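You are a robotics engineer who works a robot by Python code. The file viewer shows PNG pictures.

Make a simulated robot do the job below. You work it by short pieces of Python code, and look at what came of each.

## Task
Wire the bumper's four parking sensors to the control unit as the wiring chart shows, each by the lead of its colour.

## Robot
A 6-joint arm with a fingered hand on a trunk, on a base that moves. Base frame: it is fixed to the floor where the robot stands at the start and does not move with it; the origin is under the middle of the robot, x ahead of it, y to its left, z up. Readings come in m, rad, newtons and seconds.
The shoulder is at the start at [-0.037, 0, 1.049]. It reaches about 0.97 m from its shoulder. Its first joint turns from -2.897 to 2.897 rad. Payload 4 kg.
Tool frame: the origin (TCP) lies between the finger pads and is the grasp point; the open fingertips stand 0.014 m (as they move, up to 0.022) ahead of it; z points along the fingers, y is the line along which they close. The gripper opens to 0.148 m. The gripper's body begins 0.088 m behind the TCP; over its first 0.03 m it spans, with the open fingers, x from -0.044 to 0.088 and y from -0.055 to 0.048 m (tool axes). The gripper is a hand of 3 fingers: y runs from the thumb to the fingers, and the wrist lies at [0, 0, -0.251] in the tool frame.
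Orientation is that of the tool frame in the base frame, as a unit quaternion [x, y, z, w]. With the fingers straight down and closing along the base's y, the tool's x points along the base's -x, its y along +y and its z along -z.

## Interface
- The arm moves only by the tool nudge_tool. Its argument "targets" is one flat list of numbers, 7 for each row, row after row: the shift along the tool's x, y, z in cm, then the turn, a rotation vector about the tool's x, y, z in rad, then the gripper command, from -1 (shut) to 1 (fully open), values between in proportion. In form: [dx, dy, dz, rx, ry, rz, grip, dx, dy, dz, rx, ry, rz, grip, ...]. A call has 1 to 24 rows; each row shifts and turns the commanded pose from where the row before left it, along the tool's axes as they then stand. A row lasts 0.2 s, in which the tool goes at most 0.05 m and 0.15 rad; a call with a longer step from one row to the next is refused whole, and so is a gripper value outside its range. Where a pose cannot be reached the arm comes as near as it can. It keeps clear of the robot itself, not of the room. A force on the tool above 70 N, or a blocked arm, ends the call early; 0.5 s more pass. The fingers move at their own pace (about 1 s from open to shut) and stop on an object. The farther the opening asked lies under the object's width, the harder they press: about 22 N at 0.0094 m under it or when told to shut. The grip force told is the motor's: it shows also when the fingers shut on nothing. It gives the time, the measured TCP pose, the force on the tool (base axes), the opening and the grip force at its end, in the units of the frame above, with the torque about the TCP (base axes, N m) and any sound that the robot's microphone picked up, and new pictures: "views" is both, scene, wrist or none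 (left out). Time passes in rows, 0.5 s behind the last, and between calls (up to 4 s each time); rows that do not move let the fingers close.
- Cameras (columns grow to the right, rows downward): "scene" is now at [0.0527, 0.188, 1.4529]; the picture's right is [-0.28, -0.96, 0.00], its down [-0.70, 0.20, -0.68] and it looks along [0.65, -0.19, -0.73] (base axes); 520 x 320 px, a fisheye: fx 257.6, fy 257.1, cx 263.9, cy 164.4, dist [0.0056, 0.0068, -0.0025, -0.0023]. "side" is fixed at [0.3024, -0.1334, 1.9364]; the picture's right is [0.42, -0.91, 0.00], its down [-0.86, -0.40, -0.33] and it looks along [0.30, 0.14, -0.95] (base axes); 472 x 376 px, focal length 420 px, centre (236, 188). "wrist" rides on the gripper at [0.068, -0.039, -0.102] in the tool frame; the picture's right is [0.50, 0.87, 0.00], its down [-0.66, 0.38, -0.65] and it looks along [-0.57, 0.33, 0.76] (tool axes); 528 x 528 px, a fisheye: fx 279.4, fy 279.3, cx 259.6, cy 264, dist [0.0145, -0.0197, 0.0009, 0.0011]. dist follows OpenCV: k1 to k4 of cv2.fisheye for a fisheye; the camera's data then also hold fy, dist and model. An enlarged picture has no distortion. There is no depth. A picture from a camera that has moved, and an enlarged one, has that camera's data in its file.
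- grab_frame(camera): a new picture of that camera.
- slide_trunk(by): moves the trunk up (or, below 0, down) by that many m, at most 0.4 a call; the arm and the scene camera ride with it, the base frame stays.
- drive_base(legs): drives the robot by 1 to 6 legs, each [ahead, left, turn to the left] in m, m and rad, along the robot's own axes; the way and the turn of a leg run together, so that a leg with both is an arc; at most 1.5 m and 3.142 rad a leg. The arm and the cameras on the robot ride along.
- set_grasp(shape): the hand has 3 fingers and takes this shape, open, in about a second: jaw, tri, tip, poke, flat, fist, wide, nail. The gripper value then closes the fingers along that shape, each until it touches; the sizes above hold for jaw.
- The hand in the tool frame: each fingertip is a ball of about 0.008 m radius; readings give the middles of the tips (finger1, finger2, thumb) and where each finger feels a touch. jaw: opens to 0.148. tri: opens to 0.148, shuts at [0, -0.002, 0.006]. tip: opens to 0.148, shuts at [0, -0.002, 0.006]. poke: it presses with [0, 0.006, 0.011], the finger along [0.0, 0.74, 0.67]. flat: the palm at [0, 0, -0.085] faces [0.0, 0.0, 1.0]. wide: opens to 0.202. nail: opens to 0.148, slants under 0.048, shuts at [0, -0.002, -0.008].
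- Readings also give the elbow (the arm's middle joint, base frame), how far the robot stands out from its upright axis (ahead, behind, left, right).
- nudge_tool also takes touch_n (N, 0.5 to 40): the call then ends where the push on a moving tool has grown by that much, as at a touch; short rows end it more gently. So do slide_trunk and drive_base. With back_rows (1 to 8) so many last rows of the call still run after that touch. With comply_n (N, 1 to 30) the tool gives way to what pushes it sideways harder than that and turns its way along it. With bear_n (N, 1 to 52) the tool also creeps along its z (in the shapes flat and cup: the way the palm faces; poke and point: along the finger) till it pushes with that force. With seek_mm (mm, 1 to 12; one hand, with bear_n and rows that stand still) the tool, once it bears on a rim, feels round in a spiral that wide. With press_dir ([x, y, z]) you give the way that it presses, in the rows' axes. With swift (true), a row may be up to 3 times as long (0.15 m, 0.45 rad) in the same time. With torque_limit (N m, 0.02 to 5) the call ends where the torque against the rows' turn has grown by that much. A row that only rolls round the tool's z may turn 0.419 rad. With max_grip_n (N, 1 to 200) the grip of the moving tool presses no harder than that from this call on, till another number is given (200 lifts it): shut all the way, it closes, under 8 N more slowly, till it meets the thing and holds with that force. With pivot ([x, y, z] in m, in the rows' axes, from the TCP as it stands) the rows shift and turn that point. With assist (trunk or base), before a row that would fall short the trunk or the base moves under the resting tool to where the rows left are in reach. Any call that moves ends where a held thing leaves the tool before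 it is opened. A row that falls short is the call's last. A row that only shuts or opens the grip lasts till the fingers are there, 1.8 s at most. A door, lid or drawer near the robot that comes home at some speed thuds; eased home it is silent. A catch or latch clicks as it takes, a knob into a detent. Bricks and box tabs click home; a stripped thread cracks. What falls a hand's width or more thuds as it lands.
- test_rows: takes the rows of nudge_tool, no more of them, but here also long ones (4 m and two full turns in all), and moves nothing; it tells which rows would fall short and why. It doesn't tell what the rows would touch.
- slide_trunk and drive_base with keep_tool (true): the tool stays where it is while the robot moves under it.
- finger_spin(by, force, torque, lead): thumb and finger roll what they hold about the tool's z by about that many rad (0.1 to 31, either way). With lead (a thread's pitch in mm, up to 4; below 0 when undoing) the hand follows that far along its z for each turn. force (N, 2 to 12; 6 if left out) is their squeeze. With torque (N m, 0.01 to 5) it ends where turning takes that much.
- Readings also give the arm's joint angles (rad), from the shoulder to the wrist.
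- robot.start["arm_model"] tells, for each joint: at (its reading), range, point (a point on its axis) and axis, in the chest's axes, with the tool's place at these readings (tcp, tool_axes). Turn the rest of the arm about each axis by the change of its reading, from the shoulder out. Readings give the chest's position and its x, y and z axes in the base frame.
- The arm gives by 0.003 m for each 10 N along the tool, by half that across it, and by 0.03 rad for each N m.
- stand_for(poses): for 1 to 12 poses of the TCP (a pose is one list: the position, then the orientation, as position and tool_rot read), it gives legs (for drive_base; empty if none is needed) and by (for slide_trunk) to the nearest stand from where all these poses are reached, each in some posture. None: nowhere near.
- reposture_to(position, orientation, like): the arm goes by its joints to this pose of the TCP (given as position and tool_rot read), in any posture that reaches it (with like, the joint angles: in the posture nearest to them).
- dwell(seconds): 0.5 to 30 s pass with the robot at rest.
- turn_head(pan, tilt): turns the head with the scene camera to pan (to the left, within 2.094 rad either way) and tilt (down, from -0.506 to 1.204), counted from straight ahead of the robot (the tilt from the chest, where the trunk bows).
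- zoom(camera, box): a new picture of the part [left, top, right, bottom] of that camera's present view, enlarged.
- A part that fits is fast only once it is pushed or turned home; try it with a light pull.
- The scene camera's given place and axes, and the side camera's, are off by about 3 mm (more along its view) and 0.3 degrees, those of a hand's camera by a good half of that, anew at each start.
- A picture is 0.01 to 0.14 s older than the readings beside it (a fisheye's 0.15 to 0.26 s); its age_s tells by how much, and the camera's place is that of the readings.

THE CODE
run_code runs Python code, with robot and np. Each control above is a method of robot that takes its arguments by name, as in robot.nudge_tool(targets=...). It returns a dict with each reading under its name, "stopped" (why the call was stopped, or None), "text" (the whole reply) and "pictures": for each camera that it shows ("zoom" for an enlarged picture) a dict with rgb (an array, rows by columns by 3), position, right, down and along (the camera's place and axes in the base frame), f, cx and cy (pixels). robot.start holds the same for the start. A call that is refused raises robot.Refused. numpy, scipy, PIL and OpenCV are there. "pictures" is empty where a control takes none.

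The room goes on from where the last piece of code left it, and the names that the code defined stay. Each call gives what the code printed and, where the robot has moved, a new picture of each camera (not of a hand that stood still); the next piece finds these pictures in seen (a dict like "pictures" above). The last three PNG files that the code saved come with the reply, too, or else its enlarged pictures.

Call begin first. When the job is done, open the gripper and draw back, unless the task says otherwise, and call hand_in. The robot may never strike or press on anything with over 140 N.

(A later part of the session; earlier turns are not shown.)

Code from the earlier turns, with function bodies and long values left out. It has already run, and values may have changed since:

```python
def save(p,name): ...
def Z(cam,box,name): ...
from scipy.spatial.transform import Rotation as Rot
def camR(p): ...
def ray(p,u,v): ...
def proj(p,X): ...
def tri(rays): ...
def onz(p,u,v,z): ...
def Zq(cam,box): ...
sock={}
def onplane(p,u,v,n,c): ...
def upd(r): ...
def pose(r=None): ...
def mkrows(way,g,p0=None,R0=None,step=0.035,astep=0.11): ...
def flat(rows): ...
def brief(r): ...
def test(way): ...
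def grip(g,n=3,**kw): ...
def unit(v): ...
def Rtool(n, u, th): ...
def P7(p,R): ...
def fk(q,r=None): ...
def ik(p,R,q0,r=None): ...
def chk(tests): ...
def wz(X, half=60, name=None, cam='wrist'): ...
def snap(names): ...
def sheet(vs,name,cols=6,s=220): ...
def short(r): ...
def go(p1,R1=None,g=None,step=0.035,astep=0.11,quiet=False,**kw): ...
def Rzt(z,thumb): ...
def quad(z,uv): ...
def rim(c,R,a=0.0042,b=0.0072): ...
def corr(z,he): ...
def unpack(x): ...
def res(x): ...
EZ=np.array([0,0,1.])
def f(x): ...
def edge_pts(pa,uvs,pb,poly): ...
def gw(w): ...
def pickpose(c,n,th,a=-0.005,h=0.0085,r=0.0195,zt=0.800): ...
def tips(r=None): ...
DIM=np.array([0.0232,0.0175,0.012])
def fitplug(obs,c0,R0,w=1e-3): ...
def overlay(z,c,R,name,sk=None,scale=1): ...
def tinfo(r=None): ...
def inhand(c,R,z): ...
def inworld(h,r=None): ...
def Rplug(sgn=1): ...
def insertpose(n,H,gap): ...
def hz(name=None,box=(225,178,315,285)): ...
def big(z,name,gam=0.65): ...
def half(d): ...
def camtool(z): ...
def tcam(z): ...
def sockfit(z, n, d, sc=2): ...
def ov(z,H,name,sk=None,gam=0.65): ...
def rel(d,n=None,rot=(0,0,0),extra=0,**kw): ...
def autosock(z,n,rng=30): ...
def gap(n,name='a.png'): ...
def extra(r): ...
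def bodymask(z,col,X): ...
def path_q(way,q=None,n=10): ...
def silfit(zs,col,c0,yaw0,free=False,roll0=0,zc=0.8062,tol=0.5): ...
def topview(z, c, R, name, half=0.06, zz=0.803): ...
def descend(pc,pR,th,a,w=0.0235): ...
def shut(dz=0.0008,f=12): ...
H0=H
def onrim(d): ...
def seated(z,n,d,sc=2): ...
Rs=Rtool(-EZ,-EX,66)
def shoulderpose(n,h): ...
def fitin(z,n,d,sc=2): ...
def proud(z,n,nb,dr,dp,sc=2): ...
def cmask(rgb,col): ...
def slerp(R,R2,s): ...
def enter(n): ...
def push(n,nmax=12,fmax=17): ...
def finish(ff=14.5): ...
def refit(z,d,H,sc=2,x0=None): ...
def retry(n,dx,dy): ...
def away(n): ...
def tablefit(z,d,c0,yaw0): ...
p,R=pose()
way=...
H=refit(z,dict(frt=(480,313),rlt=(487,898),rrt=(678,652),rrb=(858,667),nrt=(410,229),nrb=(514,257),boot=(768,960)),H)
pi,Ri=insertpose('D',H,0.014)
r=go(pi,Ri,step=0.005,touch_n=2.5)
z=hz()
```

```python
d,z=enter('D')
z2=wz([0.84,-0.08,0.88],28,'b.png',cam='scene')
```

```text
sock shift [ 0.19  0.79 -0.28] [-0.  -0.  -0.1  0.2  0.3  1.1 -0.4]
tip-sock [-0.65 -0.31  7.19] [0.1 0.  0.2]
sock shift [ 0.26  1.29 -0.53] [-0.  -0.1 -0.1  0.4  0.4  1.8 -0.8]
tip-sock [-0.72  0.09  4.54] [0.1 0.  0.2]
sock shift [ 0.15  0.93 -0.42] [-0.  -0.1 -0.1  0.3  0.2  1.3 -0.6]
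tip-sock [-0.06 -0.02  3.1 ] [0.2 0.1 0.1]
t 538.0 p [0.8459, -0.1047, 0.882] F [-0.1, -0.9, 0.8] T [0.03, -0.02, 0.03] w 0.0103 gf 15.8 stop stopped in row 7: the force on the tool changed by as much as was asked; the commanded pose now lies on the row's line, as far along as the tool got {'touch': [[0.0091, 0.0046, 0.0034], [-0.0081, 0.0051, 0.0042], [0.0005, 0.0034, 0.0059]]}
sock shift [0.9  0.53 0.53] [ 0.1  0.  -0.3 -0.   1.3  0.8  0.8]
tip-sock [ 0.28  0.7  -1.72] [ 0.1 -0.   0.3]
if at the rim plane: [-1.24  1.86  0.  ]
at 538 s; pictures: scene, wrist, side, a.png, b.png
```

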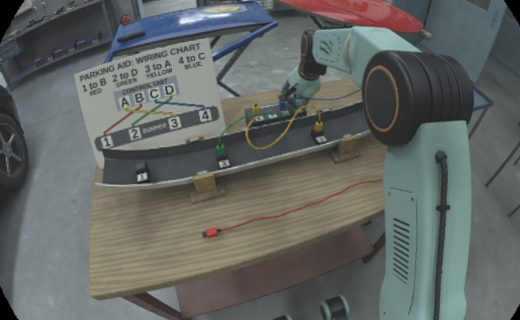

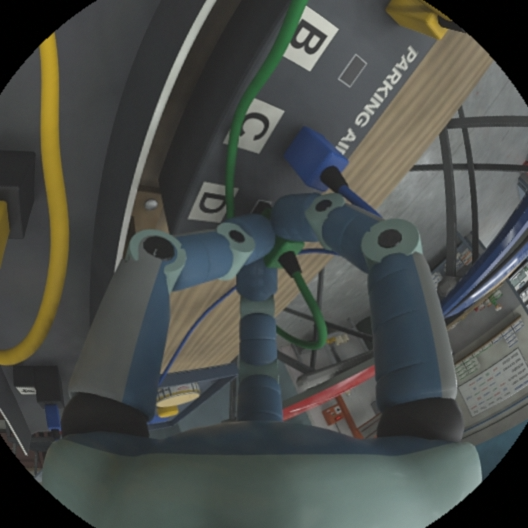

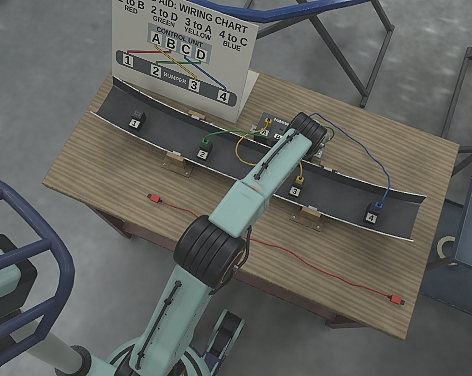

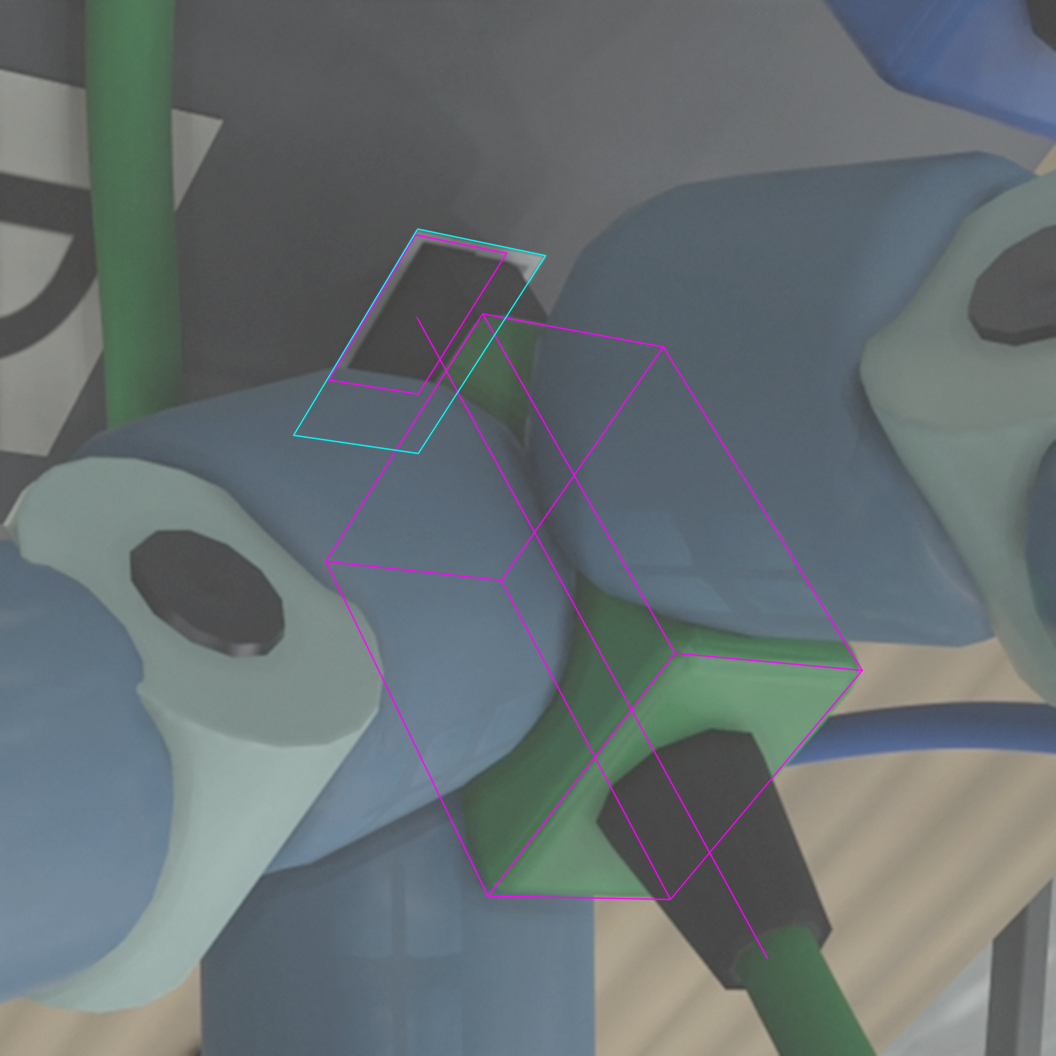

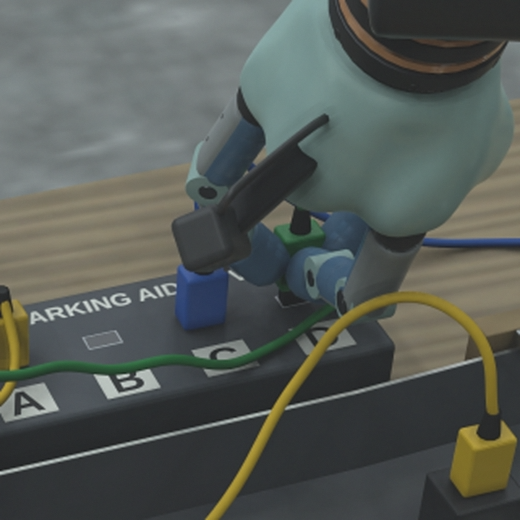

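```python
r=push('D'); tinfo()
z=hz(); ov(z,H,'a.png','D'); z2=wz([0.84,-0.08,0.88],28,'b.png',cam='scene')
```

```text
seat z 0.8721
[0.8457, -0.1047, 0.8819] [-0.5  -0.23  2.02] 0.0103 None {}
[0.845, -0.1043, 0.8809] [ 0.05 -2.11  5.52] 0.0103 None {}
[0.8457, -0.1051, 0.8781] [-1.32 -0.17  4.9 ] 0.0103 None {}
[0.8461, -0.1056, 0.878] [-2.26 -0.25  7.1 ] 0.0104 None {}
[0.8449, -0.1056, 0.8762] [-1.9   0.28  8.84] 0.0104 None {}
[0.8452, -0.1056, 0.874] [-2.53  0.6  10.53] 0.0106 None {}
[0.8443, -0.105, 0.8726] [-2.76 -0.72 12.01] 0.0106 None {}
[0.8439, -0.1047, 0.8724] [-0.97 -1.71 12.97] 0.0105 None {}
[0.8437, -0.1047, 0.8726] [-2.56 -0.72 15.94] 0.0105 None {}
[0.8435, -0.1047, 0.8723] [-2.27 -0.7  17.63] 0.0104 None {}
w 0.0104 gf 16.6 tips [[0.0142, 0.0055, 0.0042], [-0.0138, 0.0065, 0.0041], [-0.0004, -0.0005, 0.0007]] touch [[0.009, 0.0059, 0.005], [-0.0088, 0.0065, 0.004], [0.0, 0.0053, 0.004]]
at 549 s; pictures: scene, wrist, side, a.png, b.png
```

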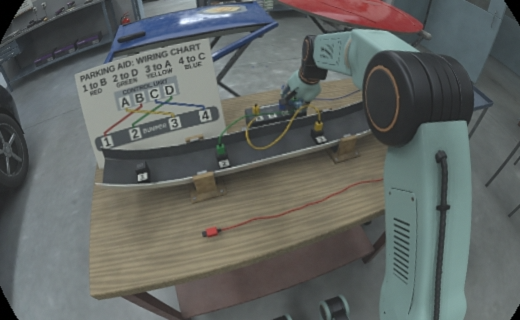

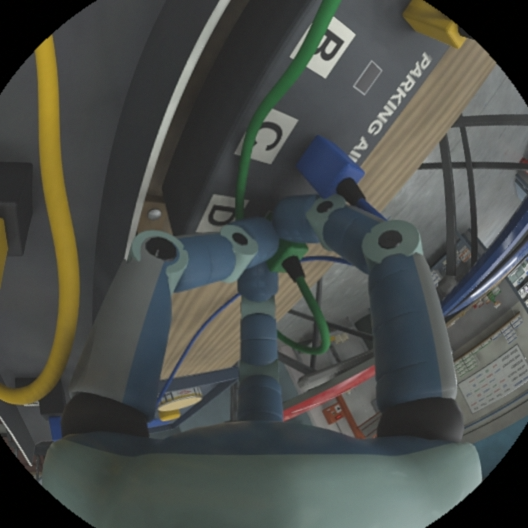

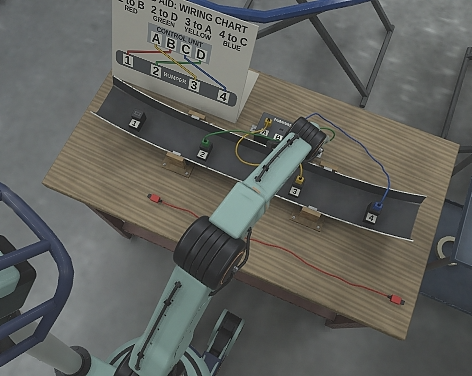

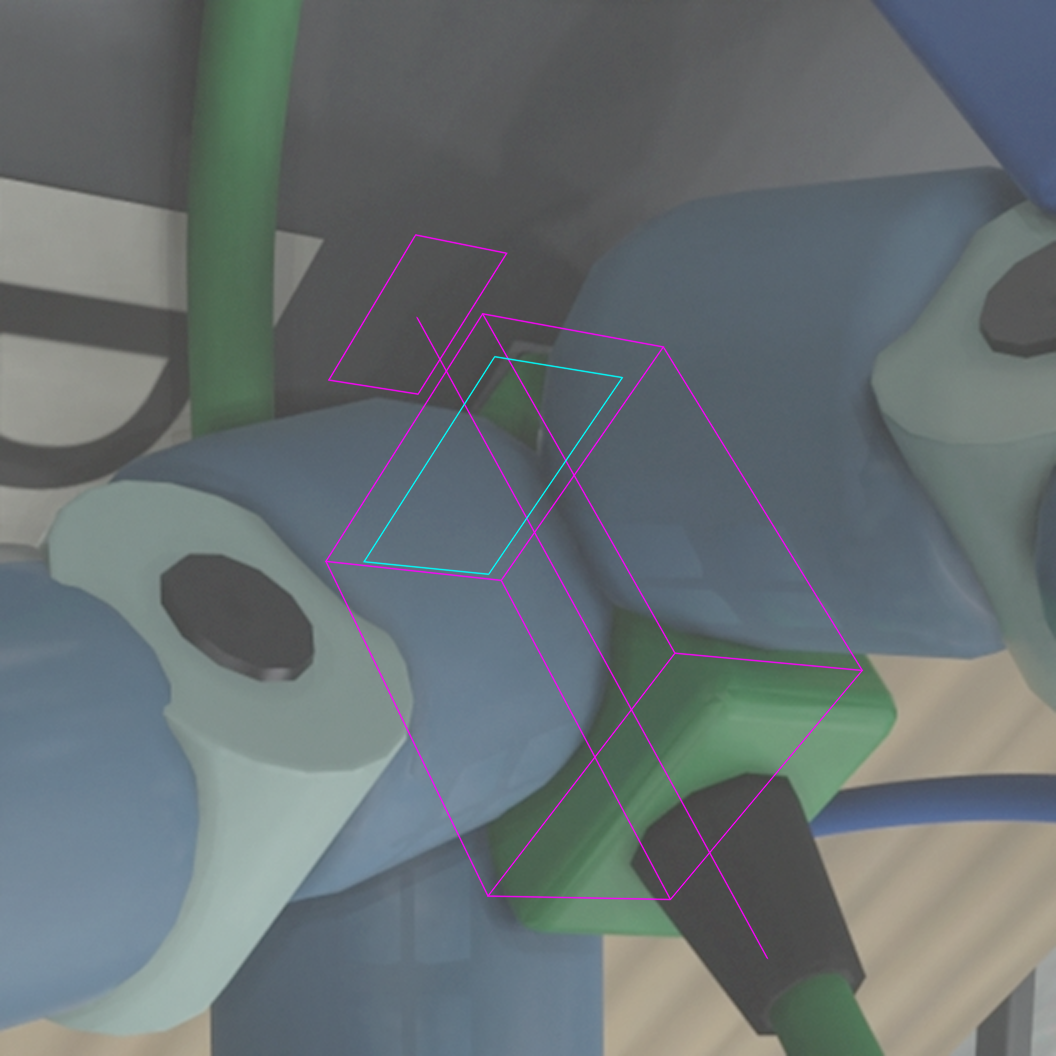

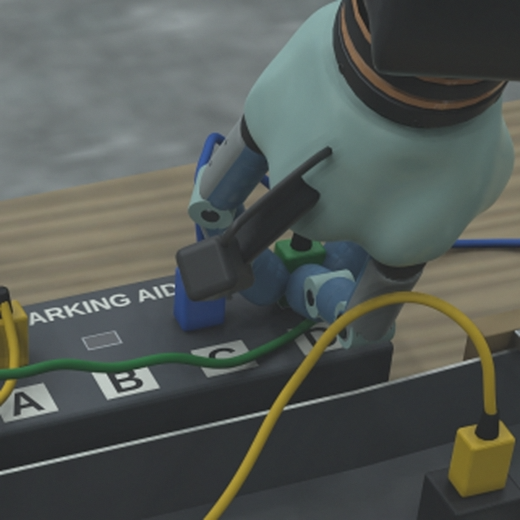

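```python
for i in range(10):
    r=rel([0.0002,0,0.002],n=1,extra=2); print(r['position'],r['mean force'],r['width'],extra(r))
    if r['mean force'][2]<4.5: break
r=grip(gw(0.0225),n=2); brief(r); print(extra(r))
r=rel([0,0,0.008],n=4,extra=1); brief(r)
r=go(shoulderpose('D',0.012),Rs,step=0.003,touch_n=4)
z=hz(box=(215,160,335,300)); c=sock['D']+EZ*(DIM[0]/2+0.0028); ov(z,inhand(c,Rplug(),z),'a.png','D'); print(((tips()-sock['D'])*1000).round(1))
```

```text
[0.8436, -0.1046, 0.8725] [-2.33, -1.01, 14.98] 0.0104 {}
[0.8437, -0.1047, 0.8726] [-1.49, -0.54, 11.32] 0.0104 {}
[0.8441, -0.1047, 0.8729] [-3.41, -1.02, 8.27] 0.0104 {}
[0.8441, -0.1046, 0.873] [-2.22, -1.85, 6.41] 0.0104 {}
[0.8455, -0.1054, 0.8733] [-3.45, 0.65, 3.49] 0.0104 {}
t 554.3 p [0.8472, -0.1044, 0.8764] F [3.3, 0.2, 7.6] T [0.03, 0.02, 0.0] w 0.0233 gf 0.1 stop None {}
{}
t 555.8 p [0.8473, -0.1057, 0.8816] F [1.3, 0.0, 5.1] T [-0.02, 0.04, 0.05] w 0.0253 gf 0.0 stop None {}
t 557.4 p [0.8491, -0.1057, 0.8975] F [-0.4, 0.2, -0.1] T [0.0, 0.0, 0.01] w 0.0209 gf 0.1 stop None {}
   err mm [ 0.5299  0.7544 -1.5321] deg 0.31 q [0.197, 0.482, 0.0, 1.157, 0.173, 0.878, -0.297]
[[  3.6  18.6  41.8]
 [  3.4 -14.6  42. ]
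 [-23.4  -0.1  29.6]]
at 557 s; pictures: scene, wrist, side, a.png
```

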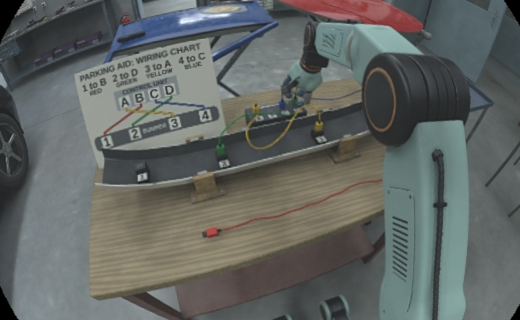

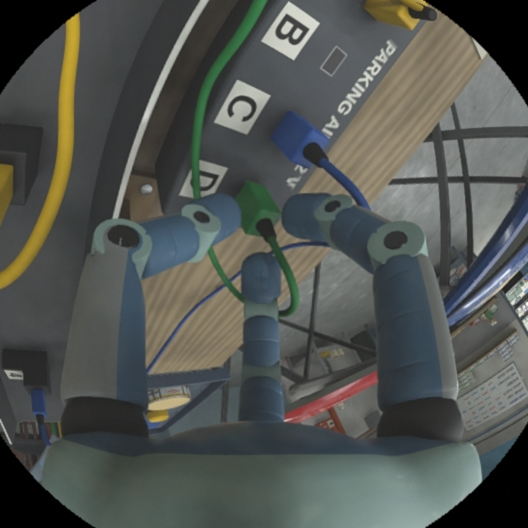

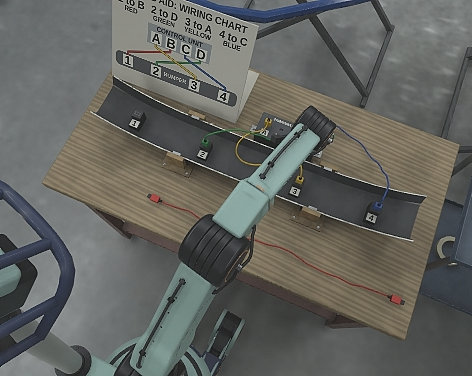

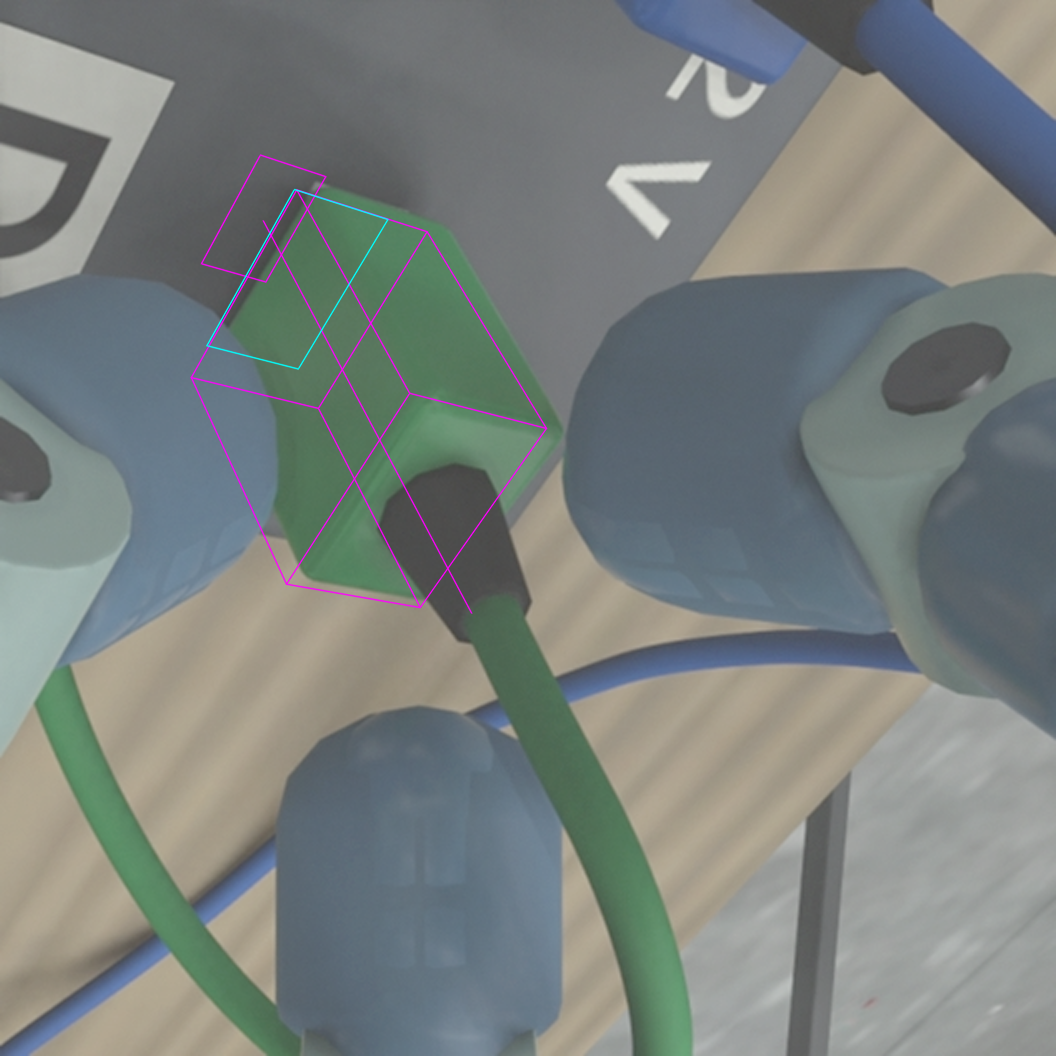

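```python
c,Rp=fitin(z,'D',{3:(316,182),'frt':(316,186),'frb':(440,223),'rrt':(425,398),'rrb':(568,430),'rlt':(303,577),'boot':(495,612)})
def shoulder(c,Rp):
    p,R=pose(); top=c-Rp[:,0]*DIM[0]/2
    mid=p+R@np.array([0,0.0068,0.005]); d=top-mid; print('to shoulder',d*1000)
    r=rel([d[0],d[1],0],n=1)
    r=grip(gw(0.007),n=2); tinfo()
    r=rel([0,0,-0.014],n=14,touch_n=3); brief(r)
    for i in range(10):
        r=rel([0,0,-0.002],n=2,extra=2); F=np.array(r['mean force']); print(r['position'],F,r['width'],r['stopped'],extra(r))
        if r['stopped'] or F[2]>19 or extra(r): break
    tinfo(); return r
r=shoulder(c,Rp)
z=hz(box=(215,160,335,300)); big(z,'a.png')
```

```text
shift [1.2 1.  0.1] proud 2.2 tilt [1.6 1.5 0.4] [-1.1  0.5 -0.9 -0.8  1.3  0.1  2.7 -0.9 -2.  -1.3  1.3  1.9 -2.1  0.9  2.3  2.   0.2 -0.1 -0.5]
to shoulder [  1.2533  -0.5735 -16.1368]
w 0.0071 gf 0.0 tips [[0.011, 0.0063, 0.0059], [-0.0094, 0.0061, 0.0056], [0.0002, -0.0124, 0.0057]] touch None
t 561.0 p [0.8484, -0.1064, 0.893] F [0.3, 0.0, 0.6] T [0.02, -0.01, 0.01] w 0.0071 gf 0.0 stop stopped in row 8: the force on the tool changed by as much as was asked; the commanded pose now lies on the row's line, as far along as the tool got {'touch': [[0.0049, 0.0053, 0.0101], [-0.0031, 0.0045, 0.0074], None]}
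[0.8484, -0.1063, 0.8927] [0.7  0.25 3.49] 0.0074 None {}
[0.847, -0.1042, 0.8923] [0.48 0.83 7.44] 0.0081 None {}
[0.8482, -0.105, 0.8909] [1.08 0.3  8.82] 0.0065 None {'heard': 'snap'}
w 0.0065 gf 0.0 tips [[0.009, 0.006, 0.0063], [-0.0107, 0.0064, 0.0066], [0.0002, -0.0124, 0.0057]] touch [[0.0072, 0.0062, 0.014], [-0.0078, 0.0055, 0.0128], None]
at 564 s; pictures: scene, wrist, side, a.png
```

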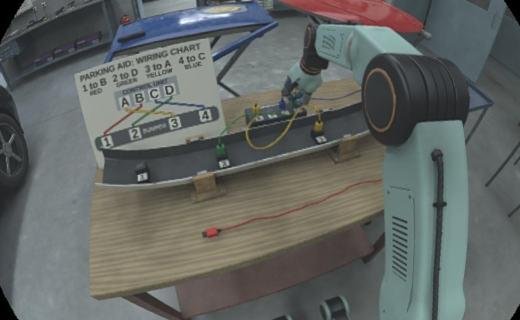

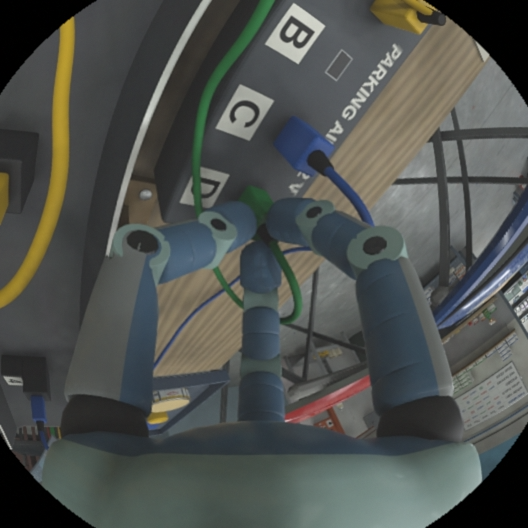

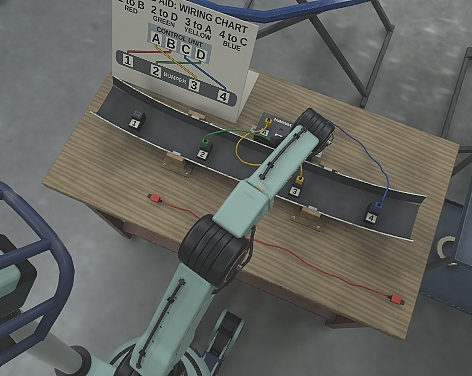

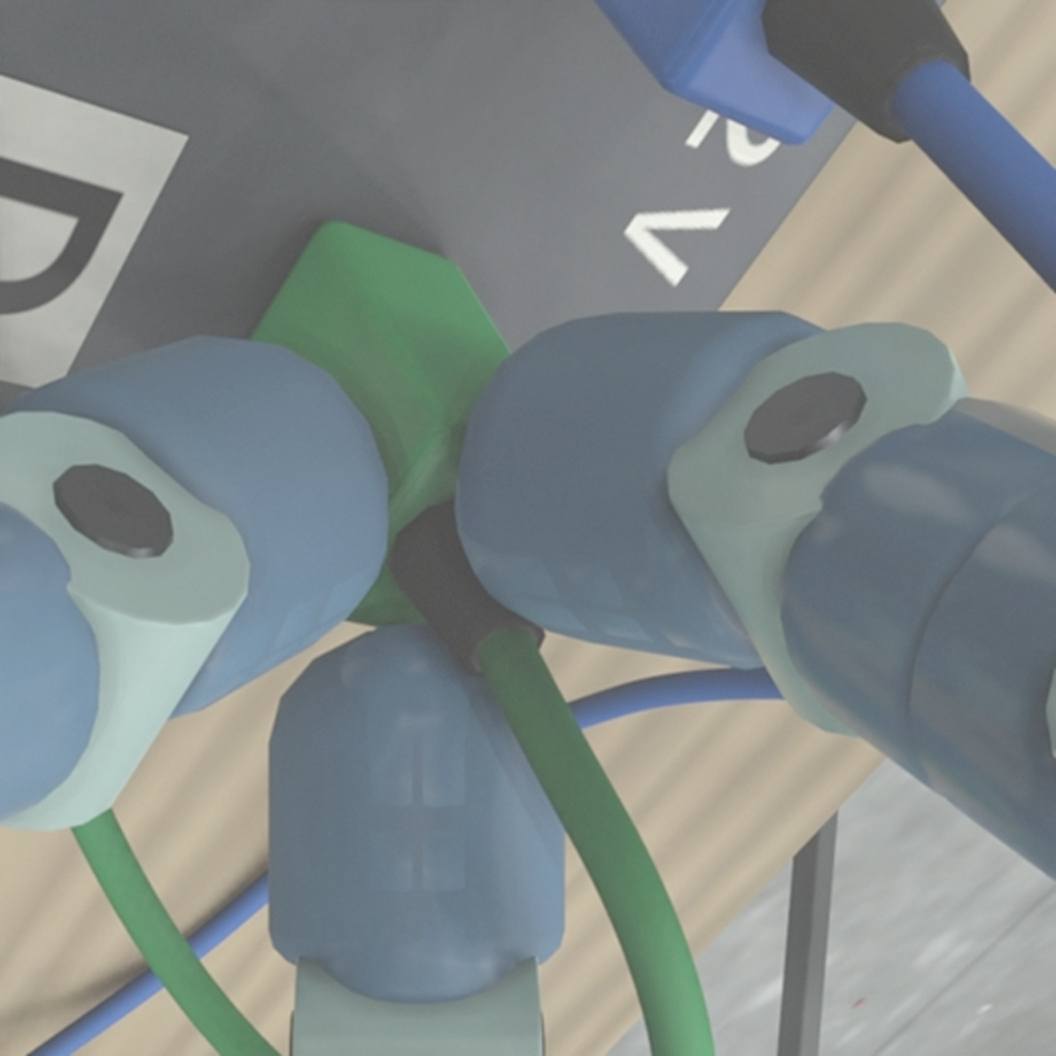

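```python
def shoulder_done(n):
    for i in range(5):
        r=rel([0,0,-0.002],n=2,extra=2); F=np.array(r['mean force']); print(r['position'],F,r['stopped'],extra(r))
        if r['stopped'] or F[2]>15: break
    r=rel([0,0,0.012],n=6); r=grip(gw(0.02),n=1); r=rel([0,0,0.006],n=2)
    p,R=pose()
    r=go(p+[-0.02,0,0.01],R,step=0.005,touch_n=3,quiet=True)
    r=go(p+[-0.035,0,0.03],R,step=0.008,touch_n=3,quiet=True)
    r=go(p+[-0.045,0,0.04],R,step=0.008,touch_n=3,g=-0.1,quiet=True); grip(-0.1,n=1)
    z=wz(sock[n]+[0,0.02,0.012],70); big(z,'a.png'); return z
zD=shoulder_done('D')
go([0.76,-0.10,1.02],step=0.012,touch_n=3,quiet=True)
z2=wz([0.78,-0.02,0.87],60,'b.png',cam='scene')
```

```text
[0.8492, -0.1045, 0.8903] [1.4  0.82 9.04] None {}
[0.8494, -0.105, 0.8899] [-0.28  1.99 12.79] None {}
[0.8494, -0.1046, 0.8901] [-0.99  2.34 16.15] None {}
at 579 s; pictures: scene, wrist, side, a.png, b.png
```

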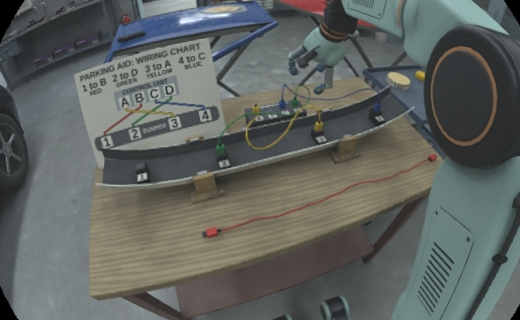

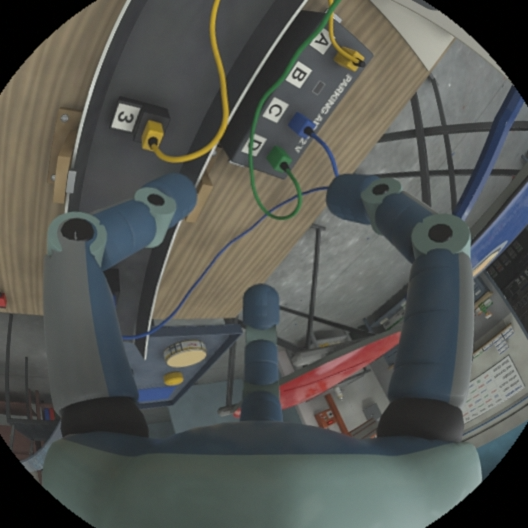

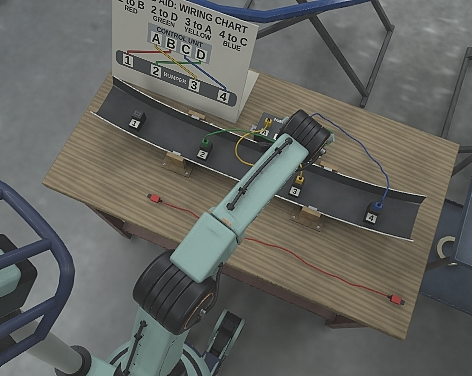

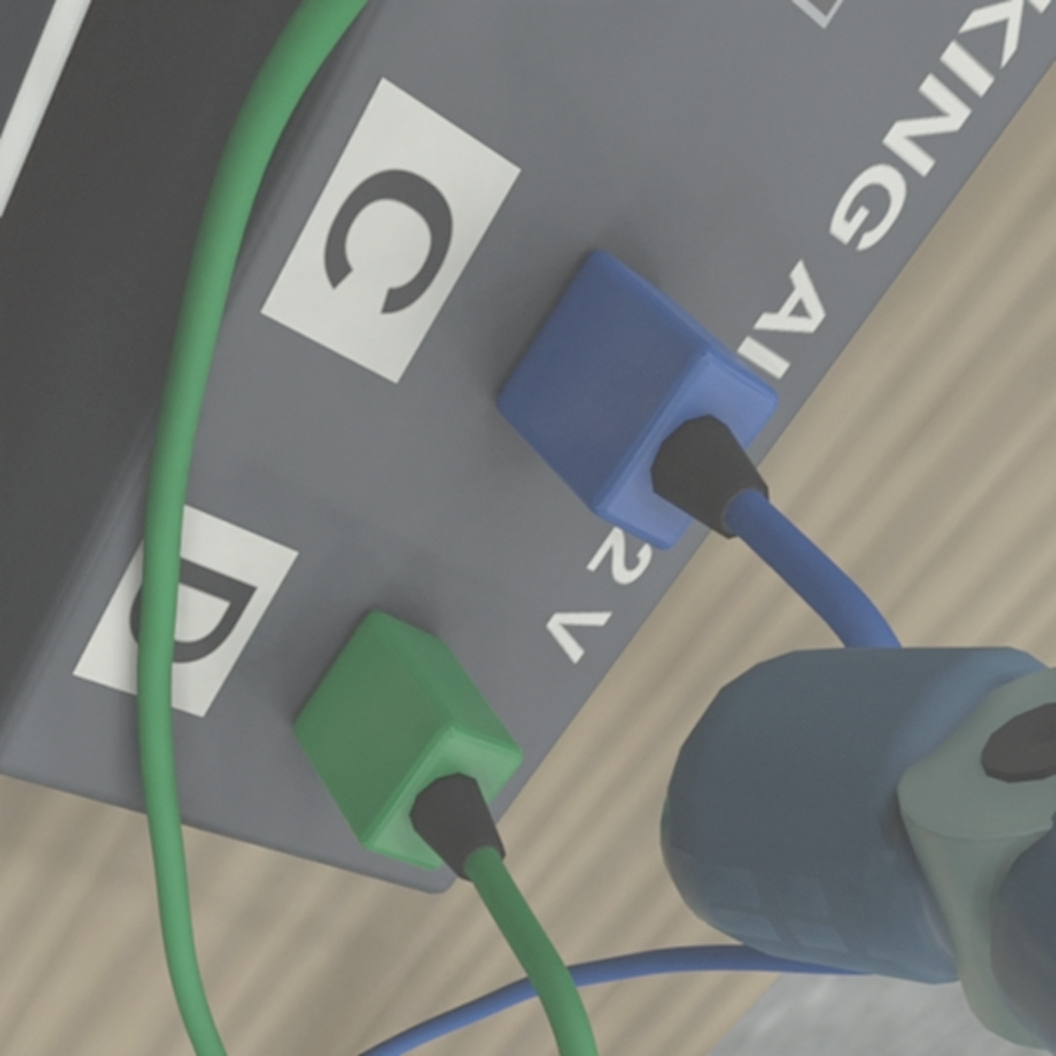

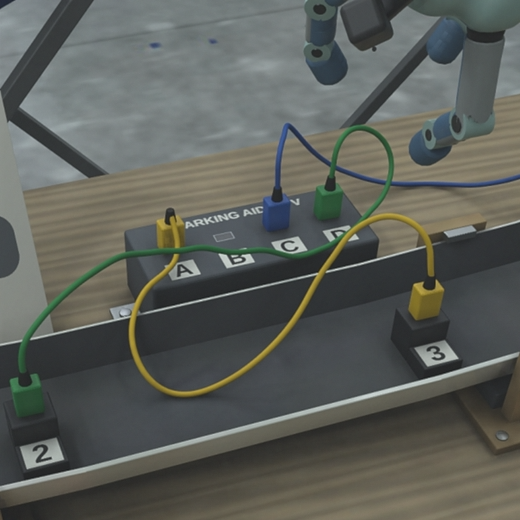

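```python
go([0.62,-0.25,1.03],Rzt([0.25,-0.3,-1],[-0.8,-1,0]),quiet=True)
pc=np.array([0.55,-0.477,0.8062]); pR=Rot.from_euler('z',-88,degrees=True).as_matrix()
pk,Rk=pickpose(pc,pR[:,0],55)
path_q([(pk+[0,0,0.12],Rk),(pk,Rk)])
go(pk+[0,0,0.12],Rk,quiet=True,g=-0.1)
go(pk+[0,0,0.05],Rk,step=0.012,touch_n=3)
z=wz(pc,60)
pc,pR=silfit([z],'r',pc,-1.57,tol=1.2); overlay(z,pc,pR,'a.png'); topview(z,pc,pR,'b.png')
```

```text
[ 0.65  0.21  0.    1.81 -1.19  0.65 -1.31] 0.0 min|q5| 0.65
[ 0.61  0.41  0.    1.9  -1.56  0.62 -0.82] 0.0 min|q5| 0.62
t 586.8 p [0.5505, -0.4726, 0.8697] F [0.0, 0.6, 0.5] T [0.02, 0.01, -0.01] w 0.0658 gf 0.1 stop None {}
   err mm [ 0.6509  0.0801 -0.2282] deg 0.3 q [0.621, 0.323, 0.0, 1.868, -1.401, 0.627, -1.025]
plug [ 0.553  -0.4791  0.8062] yaw,roll,pitch [-88.1  -0.   -0.1] rms mm 0.31
at 587 s; pictures: scene, wrist, side, a.png, b.png
```

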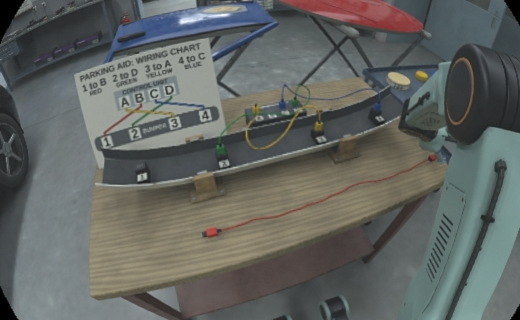

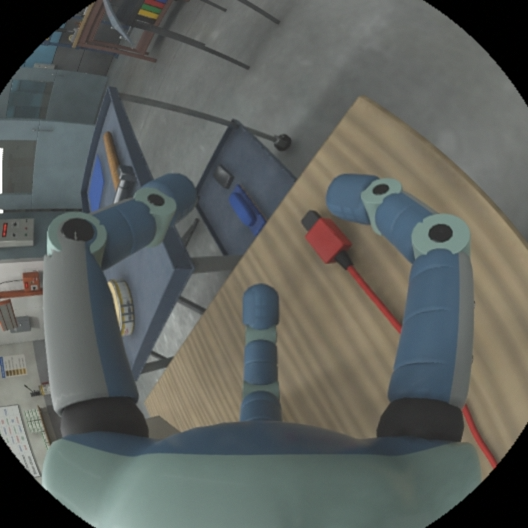

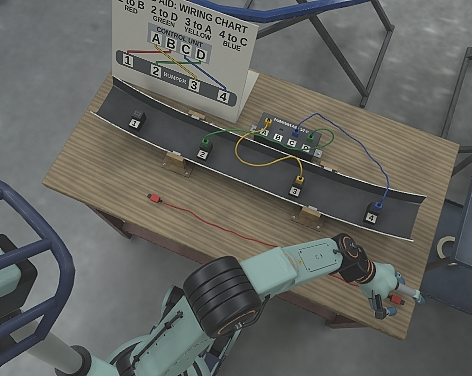

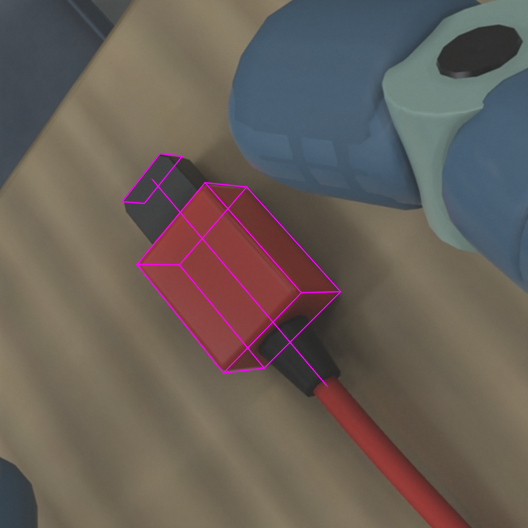

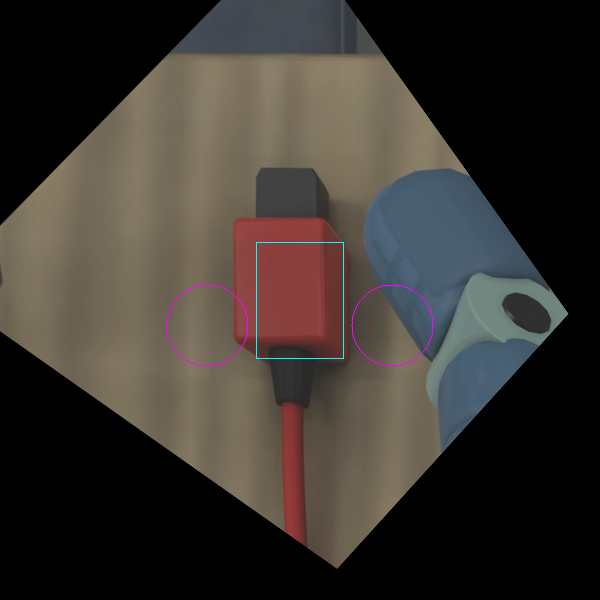

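```python
pk,Rk=descend(pc,pR,56,-0.0052,w=0.0225)
r=rel([0,0,-0.0008],n=1,extra=2); brief(r); t=(tips()-pc)@pR*1000; print(t.round(1))
assert t[:2,2].max()<4.6
shut(f=16)
r=rel([0,0,0.02],n=6,extra=1); brief(r); tinfo()
z=hz(); ov(z,H0,'a.png')
```

```text
t 592.8 p [0.5522, -0.4752, 0.8197] F [0.5, 0.2, 1.3] T [-0.02, -0.02, 0.01] w 0.0221 gf 0.3 stop stopped in row 7: the force on the tool changed by as much as was asked; the commanded pose now lies on the row's line, as far along as the tool got {'touch': [[0.0166, 0.0153, 0.0099], [-0.0157, 0.014, 0.0087], None]}
   err mm [-0.589  -1.139   5.1762] deg 0.41 q [0.604, 0.419, 0.0, 1.895, -1.59, 0.639, -0.782]
[[ -2.7 -17.9   2.6]
 [ -3.8  16.2   3.4]
 [ 11.7  -0.3  25.8]]
t 593.7 p [0.5522, -0.4749, 0.8198] F [-0.1, 0.3, 3.4] T [-0.02, 0.02, 0.01] w 0.0212 gf 0.0 stop None {'touch': [[0.0179, 0.0149, 0.0098], [-0.0185, 0.0149, 0.01], None]}
[[ -4.6 -16.4   2.6]
 [ -4.1  16.3   3.6]
 [ 11.4  -0.3  25.9]]
t 596.2 p [0.553, -0.4739, 0.8167] F [0.5, 0.3, 3.3] T [-0.02, -0.07, 0.04] w 0.01 gf 16.1 stop None {'touch': [[0.0088, 0.0055, 0.0051], [-0.0092, 0.0041, 0.0049], [0.0, 0.0006, 0.0063]]}
[[ -3.5 -13.8   3.3]
 [ -3.6  14.5   3.4]
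 [ -0.2  -0.5  12.4]]
t 597.9 p [0.5518, -0.4739, 0.8365] F [1.2, 0.0, -0.3] T [0.02, 0.04, -0.01] w 0.0096 gf 15.9 stop None {'touch': [[0.0095, 0.0067, 0.0049], [-0.0088, 0.0061, 0.0048], [-0.0003, -0.0001, 0.0063]]}
w 0.0096 gf 15.9 tips [[0.0142, 0.0061, 0.0049], [-0.0139, 0.0057, 0.005], [0.0004, -0.0026, 0.0029]] touch [[0.0095, 0.0067, 0.0049], [-0.0088, 0.0061, 0.0048], [-0.0003, -0.0001, 0.0063]]
at 598 s; pictures: scene, wrist, side, a.png
```

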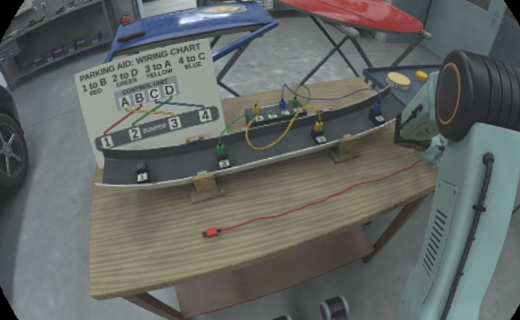

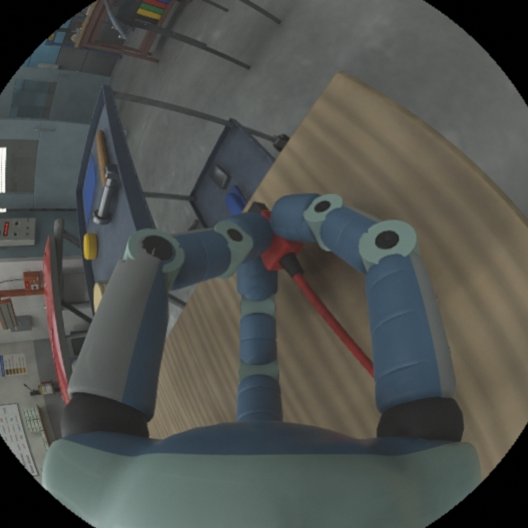

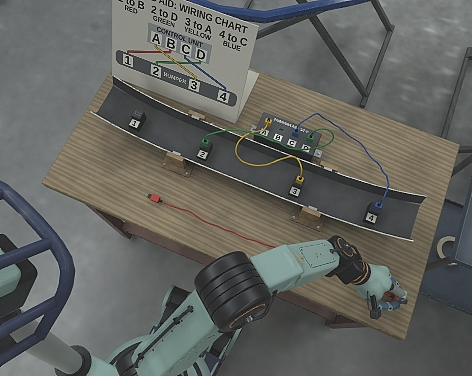

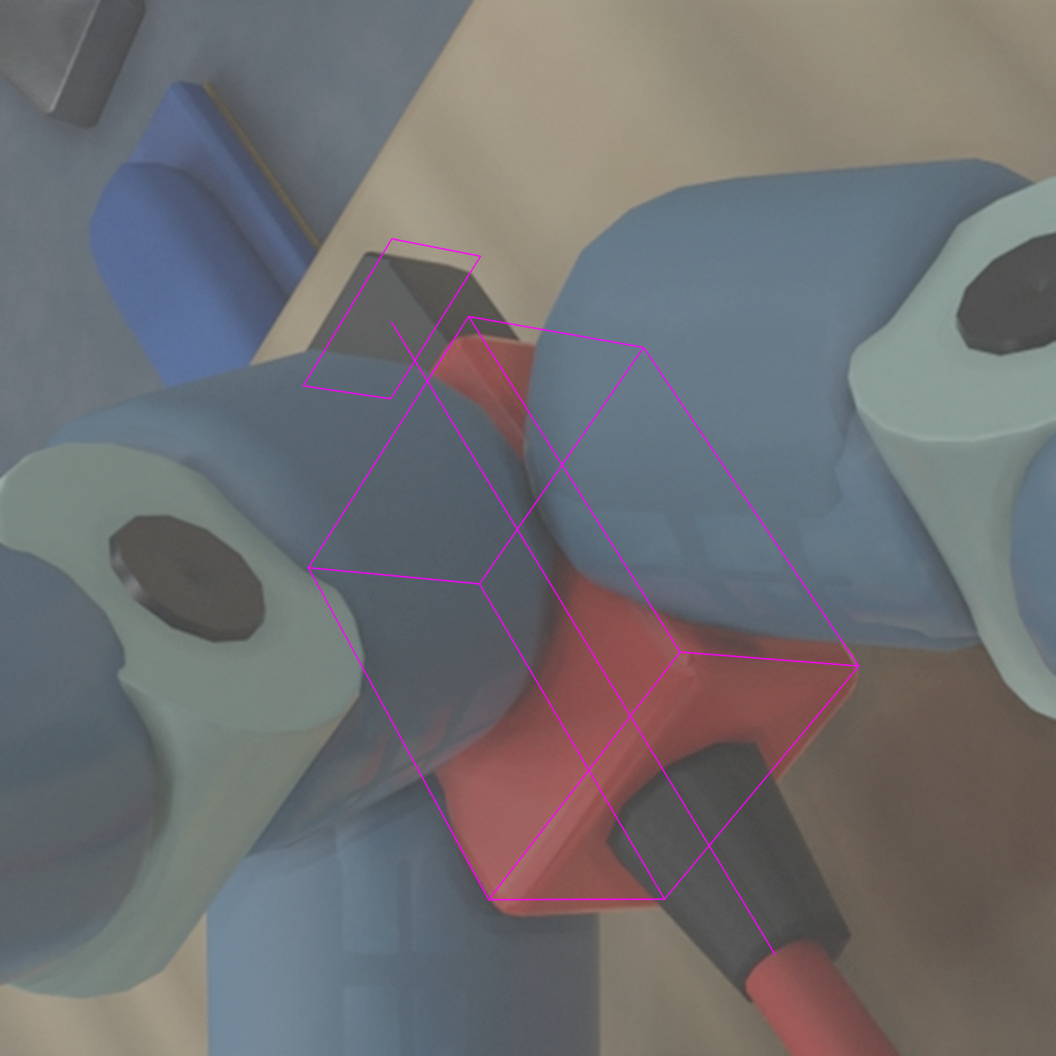

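```python
H=refit(z,dict(frt=(458,333),rlt=(501,918),rrt=(692,658),rrb=(864,667),nrt=(369,252),nrb=(469,270),boot=(794,968)),H0)
pi,Ri=insertpose('B',H,0.06)
p,R=pose()
way=[([0.555,-0.43,0.92],R),([0.565,-0.33,1.02],slerp(R,Ri,0.2)),([0.59,-0.21,1.11],slerp(R,Ri,0.55)),([0.66,-0.08,1.14],Ri),([0.79,-0.02,1.07],Ri),(pi+[0,0,0.03],Ri)]
path_q(way)
for w in way: r=go(*w,step=0.025,astep=0.1,quiet=True)
brief(r)
z=hz(); ov(z,H,'c.png','B')
z2=wz([0.76,0.05,0.9],75,'a.png',cam='scene'); z3=wz([0.76,0.05,0.9],80,'b.png',cam='side')
```

```text
res [-0.1 -2.  -0.6  0.6 -1.5  1.1  1.6  1.   2.7  1.1 -2.7 -0.3  0.8 -1.6 -0.3 -0.1 -0.7] 
H [0.0002 0.0073 0.009 ] tip [-0.0004 -0.0039  0.0287] drot [-0.1842 -1.388   1.7626] theta 60.44108139225583
touch in plug [array([-3.5, -9.3,  2.2]), array([-2.8,  9. ,  3.3]), array([1.3, 0.3, 7.7])]
[ 0.55  0.19  0.    1.91 -1.29  0.72 -1.12] 0.0 min|q5| 0.64
[ 0.43  0.01  0.    1.7  -0.7   1.04 -1.34] 0.0 min|q5| 0.74
[ 0.38 -0.05  0.    1.35 -0.19  1.42 -1.04] 0.0 min|q5| 1.09
[ 0.29 -0.16  0.    1.46  0.24  1.15 -0.31] 0.0 min|q5| 1.15
[ 0.06  0.16  0.    1.21  0.07  1.03 -0.07] 0.0 min|q5| 1.03
[ 0.05  0.33  0.    1.23  0.08  0.84 -0.08] 0.0 min|q5| 0.84
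t 609.5 p [0.8449, -0.0218, 0.9698] F [0.6, 0.5, 0.1] T [0.01, 0.0, 0.03] w 0.0089 gf 15.4 stop None {'touch': [[0.0091, 0.0063, 0.0044], [-0.0084, 0.0065, 0.0053], [-0.0001, 0.0019, 0.0062]]}
at 609 s; pictures: scene, wrist, side, c.png, a.png, b.png
```

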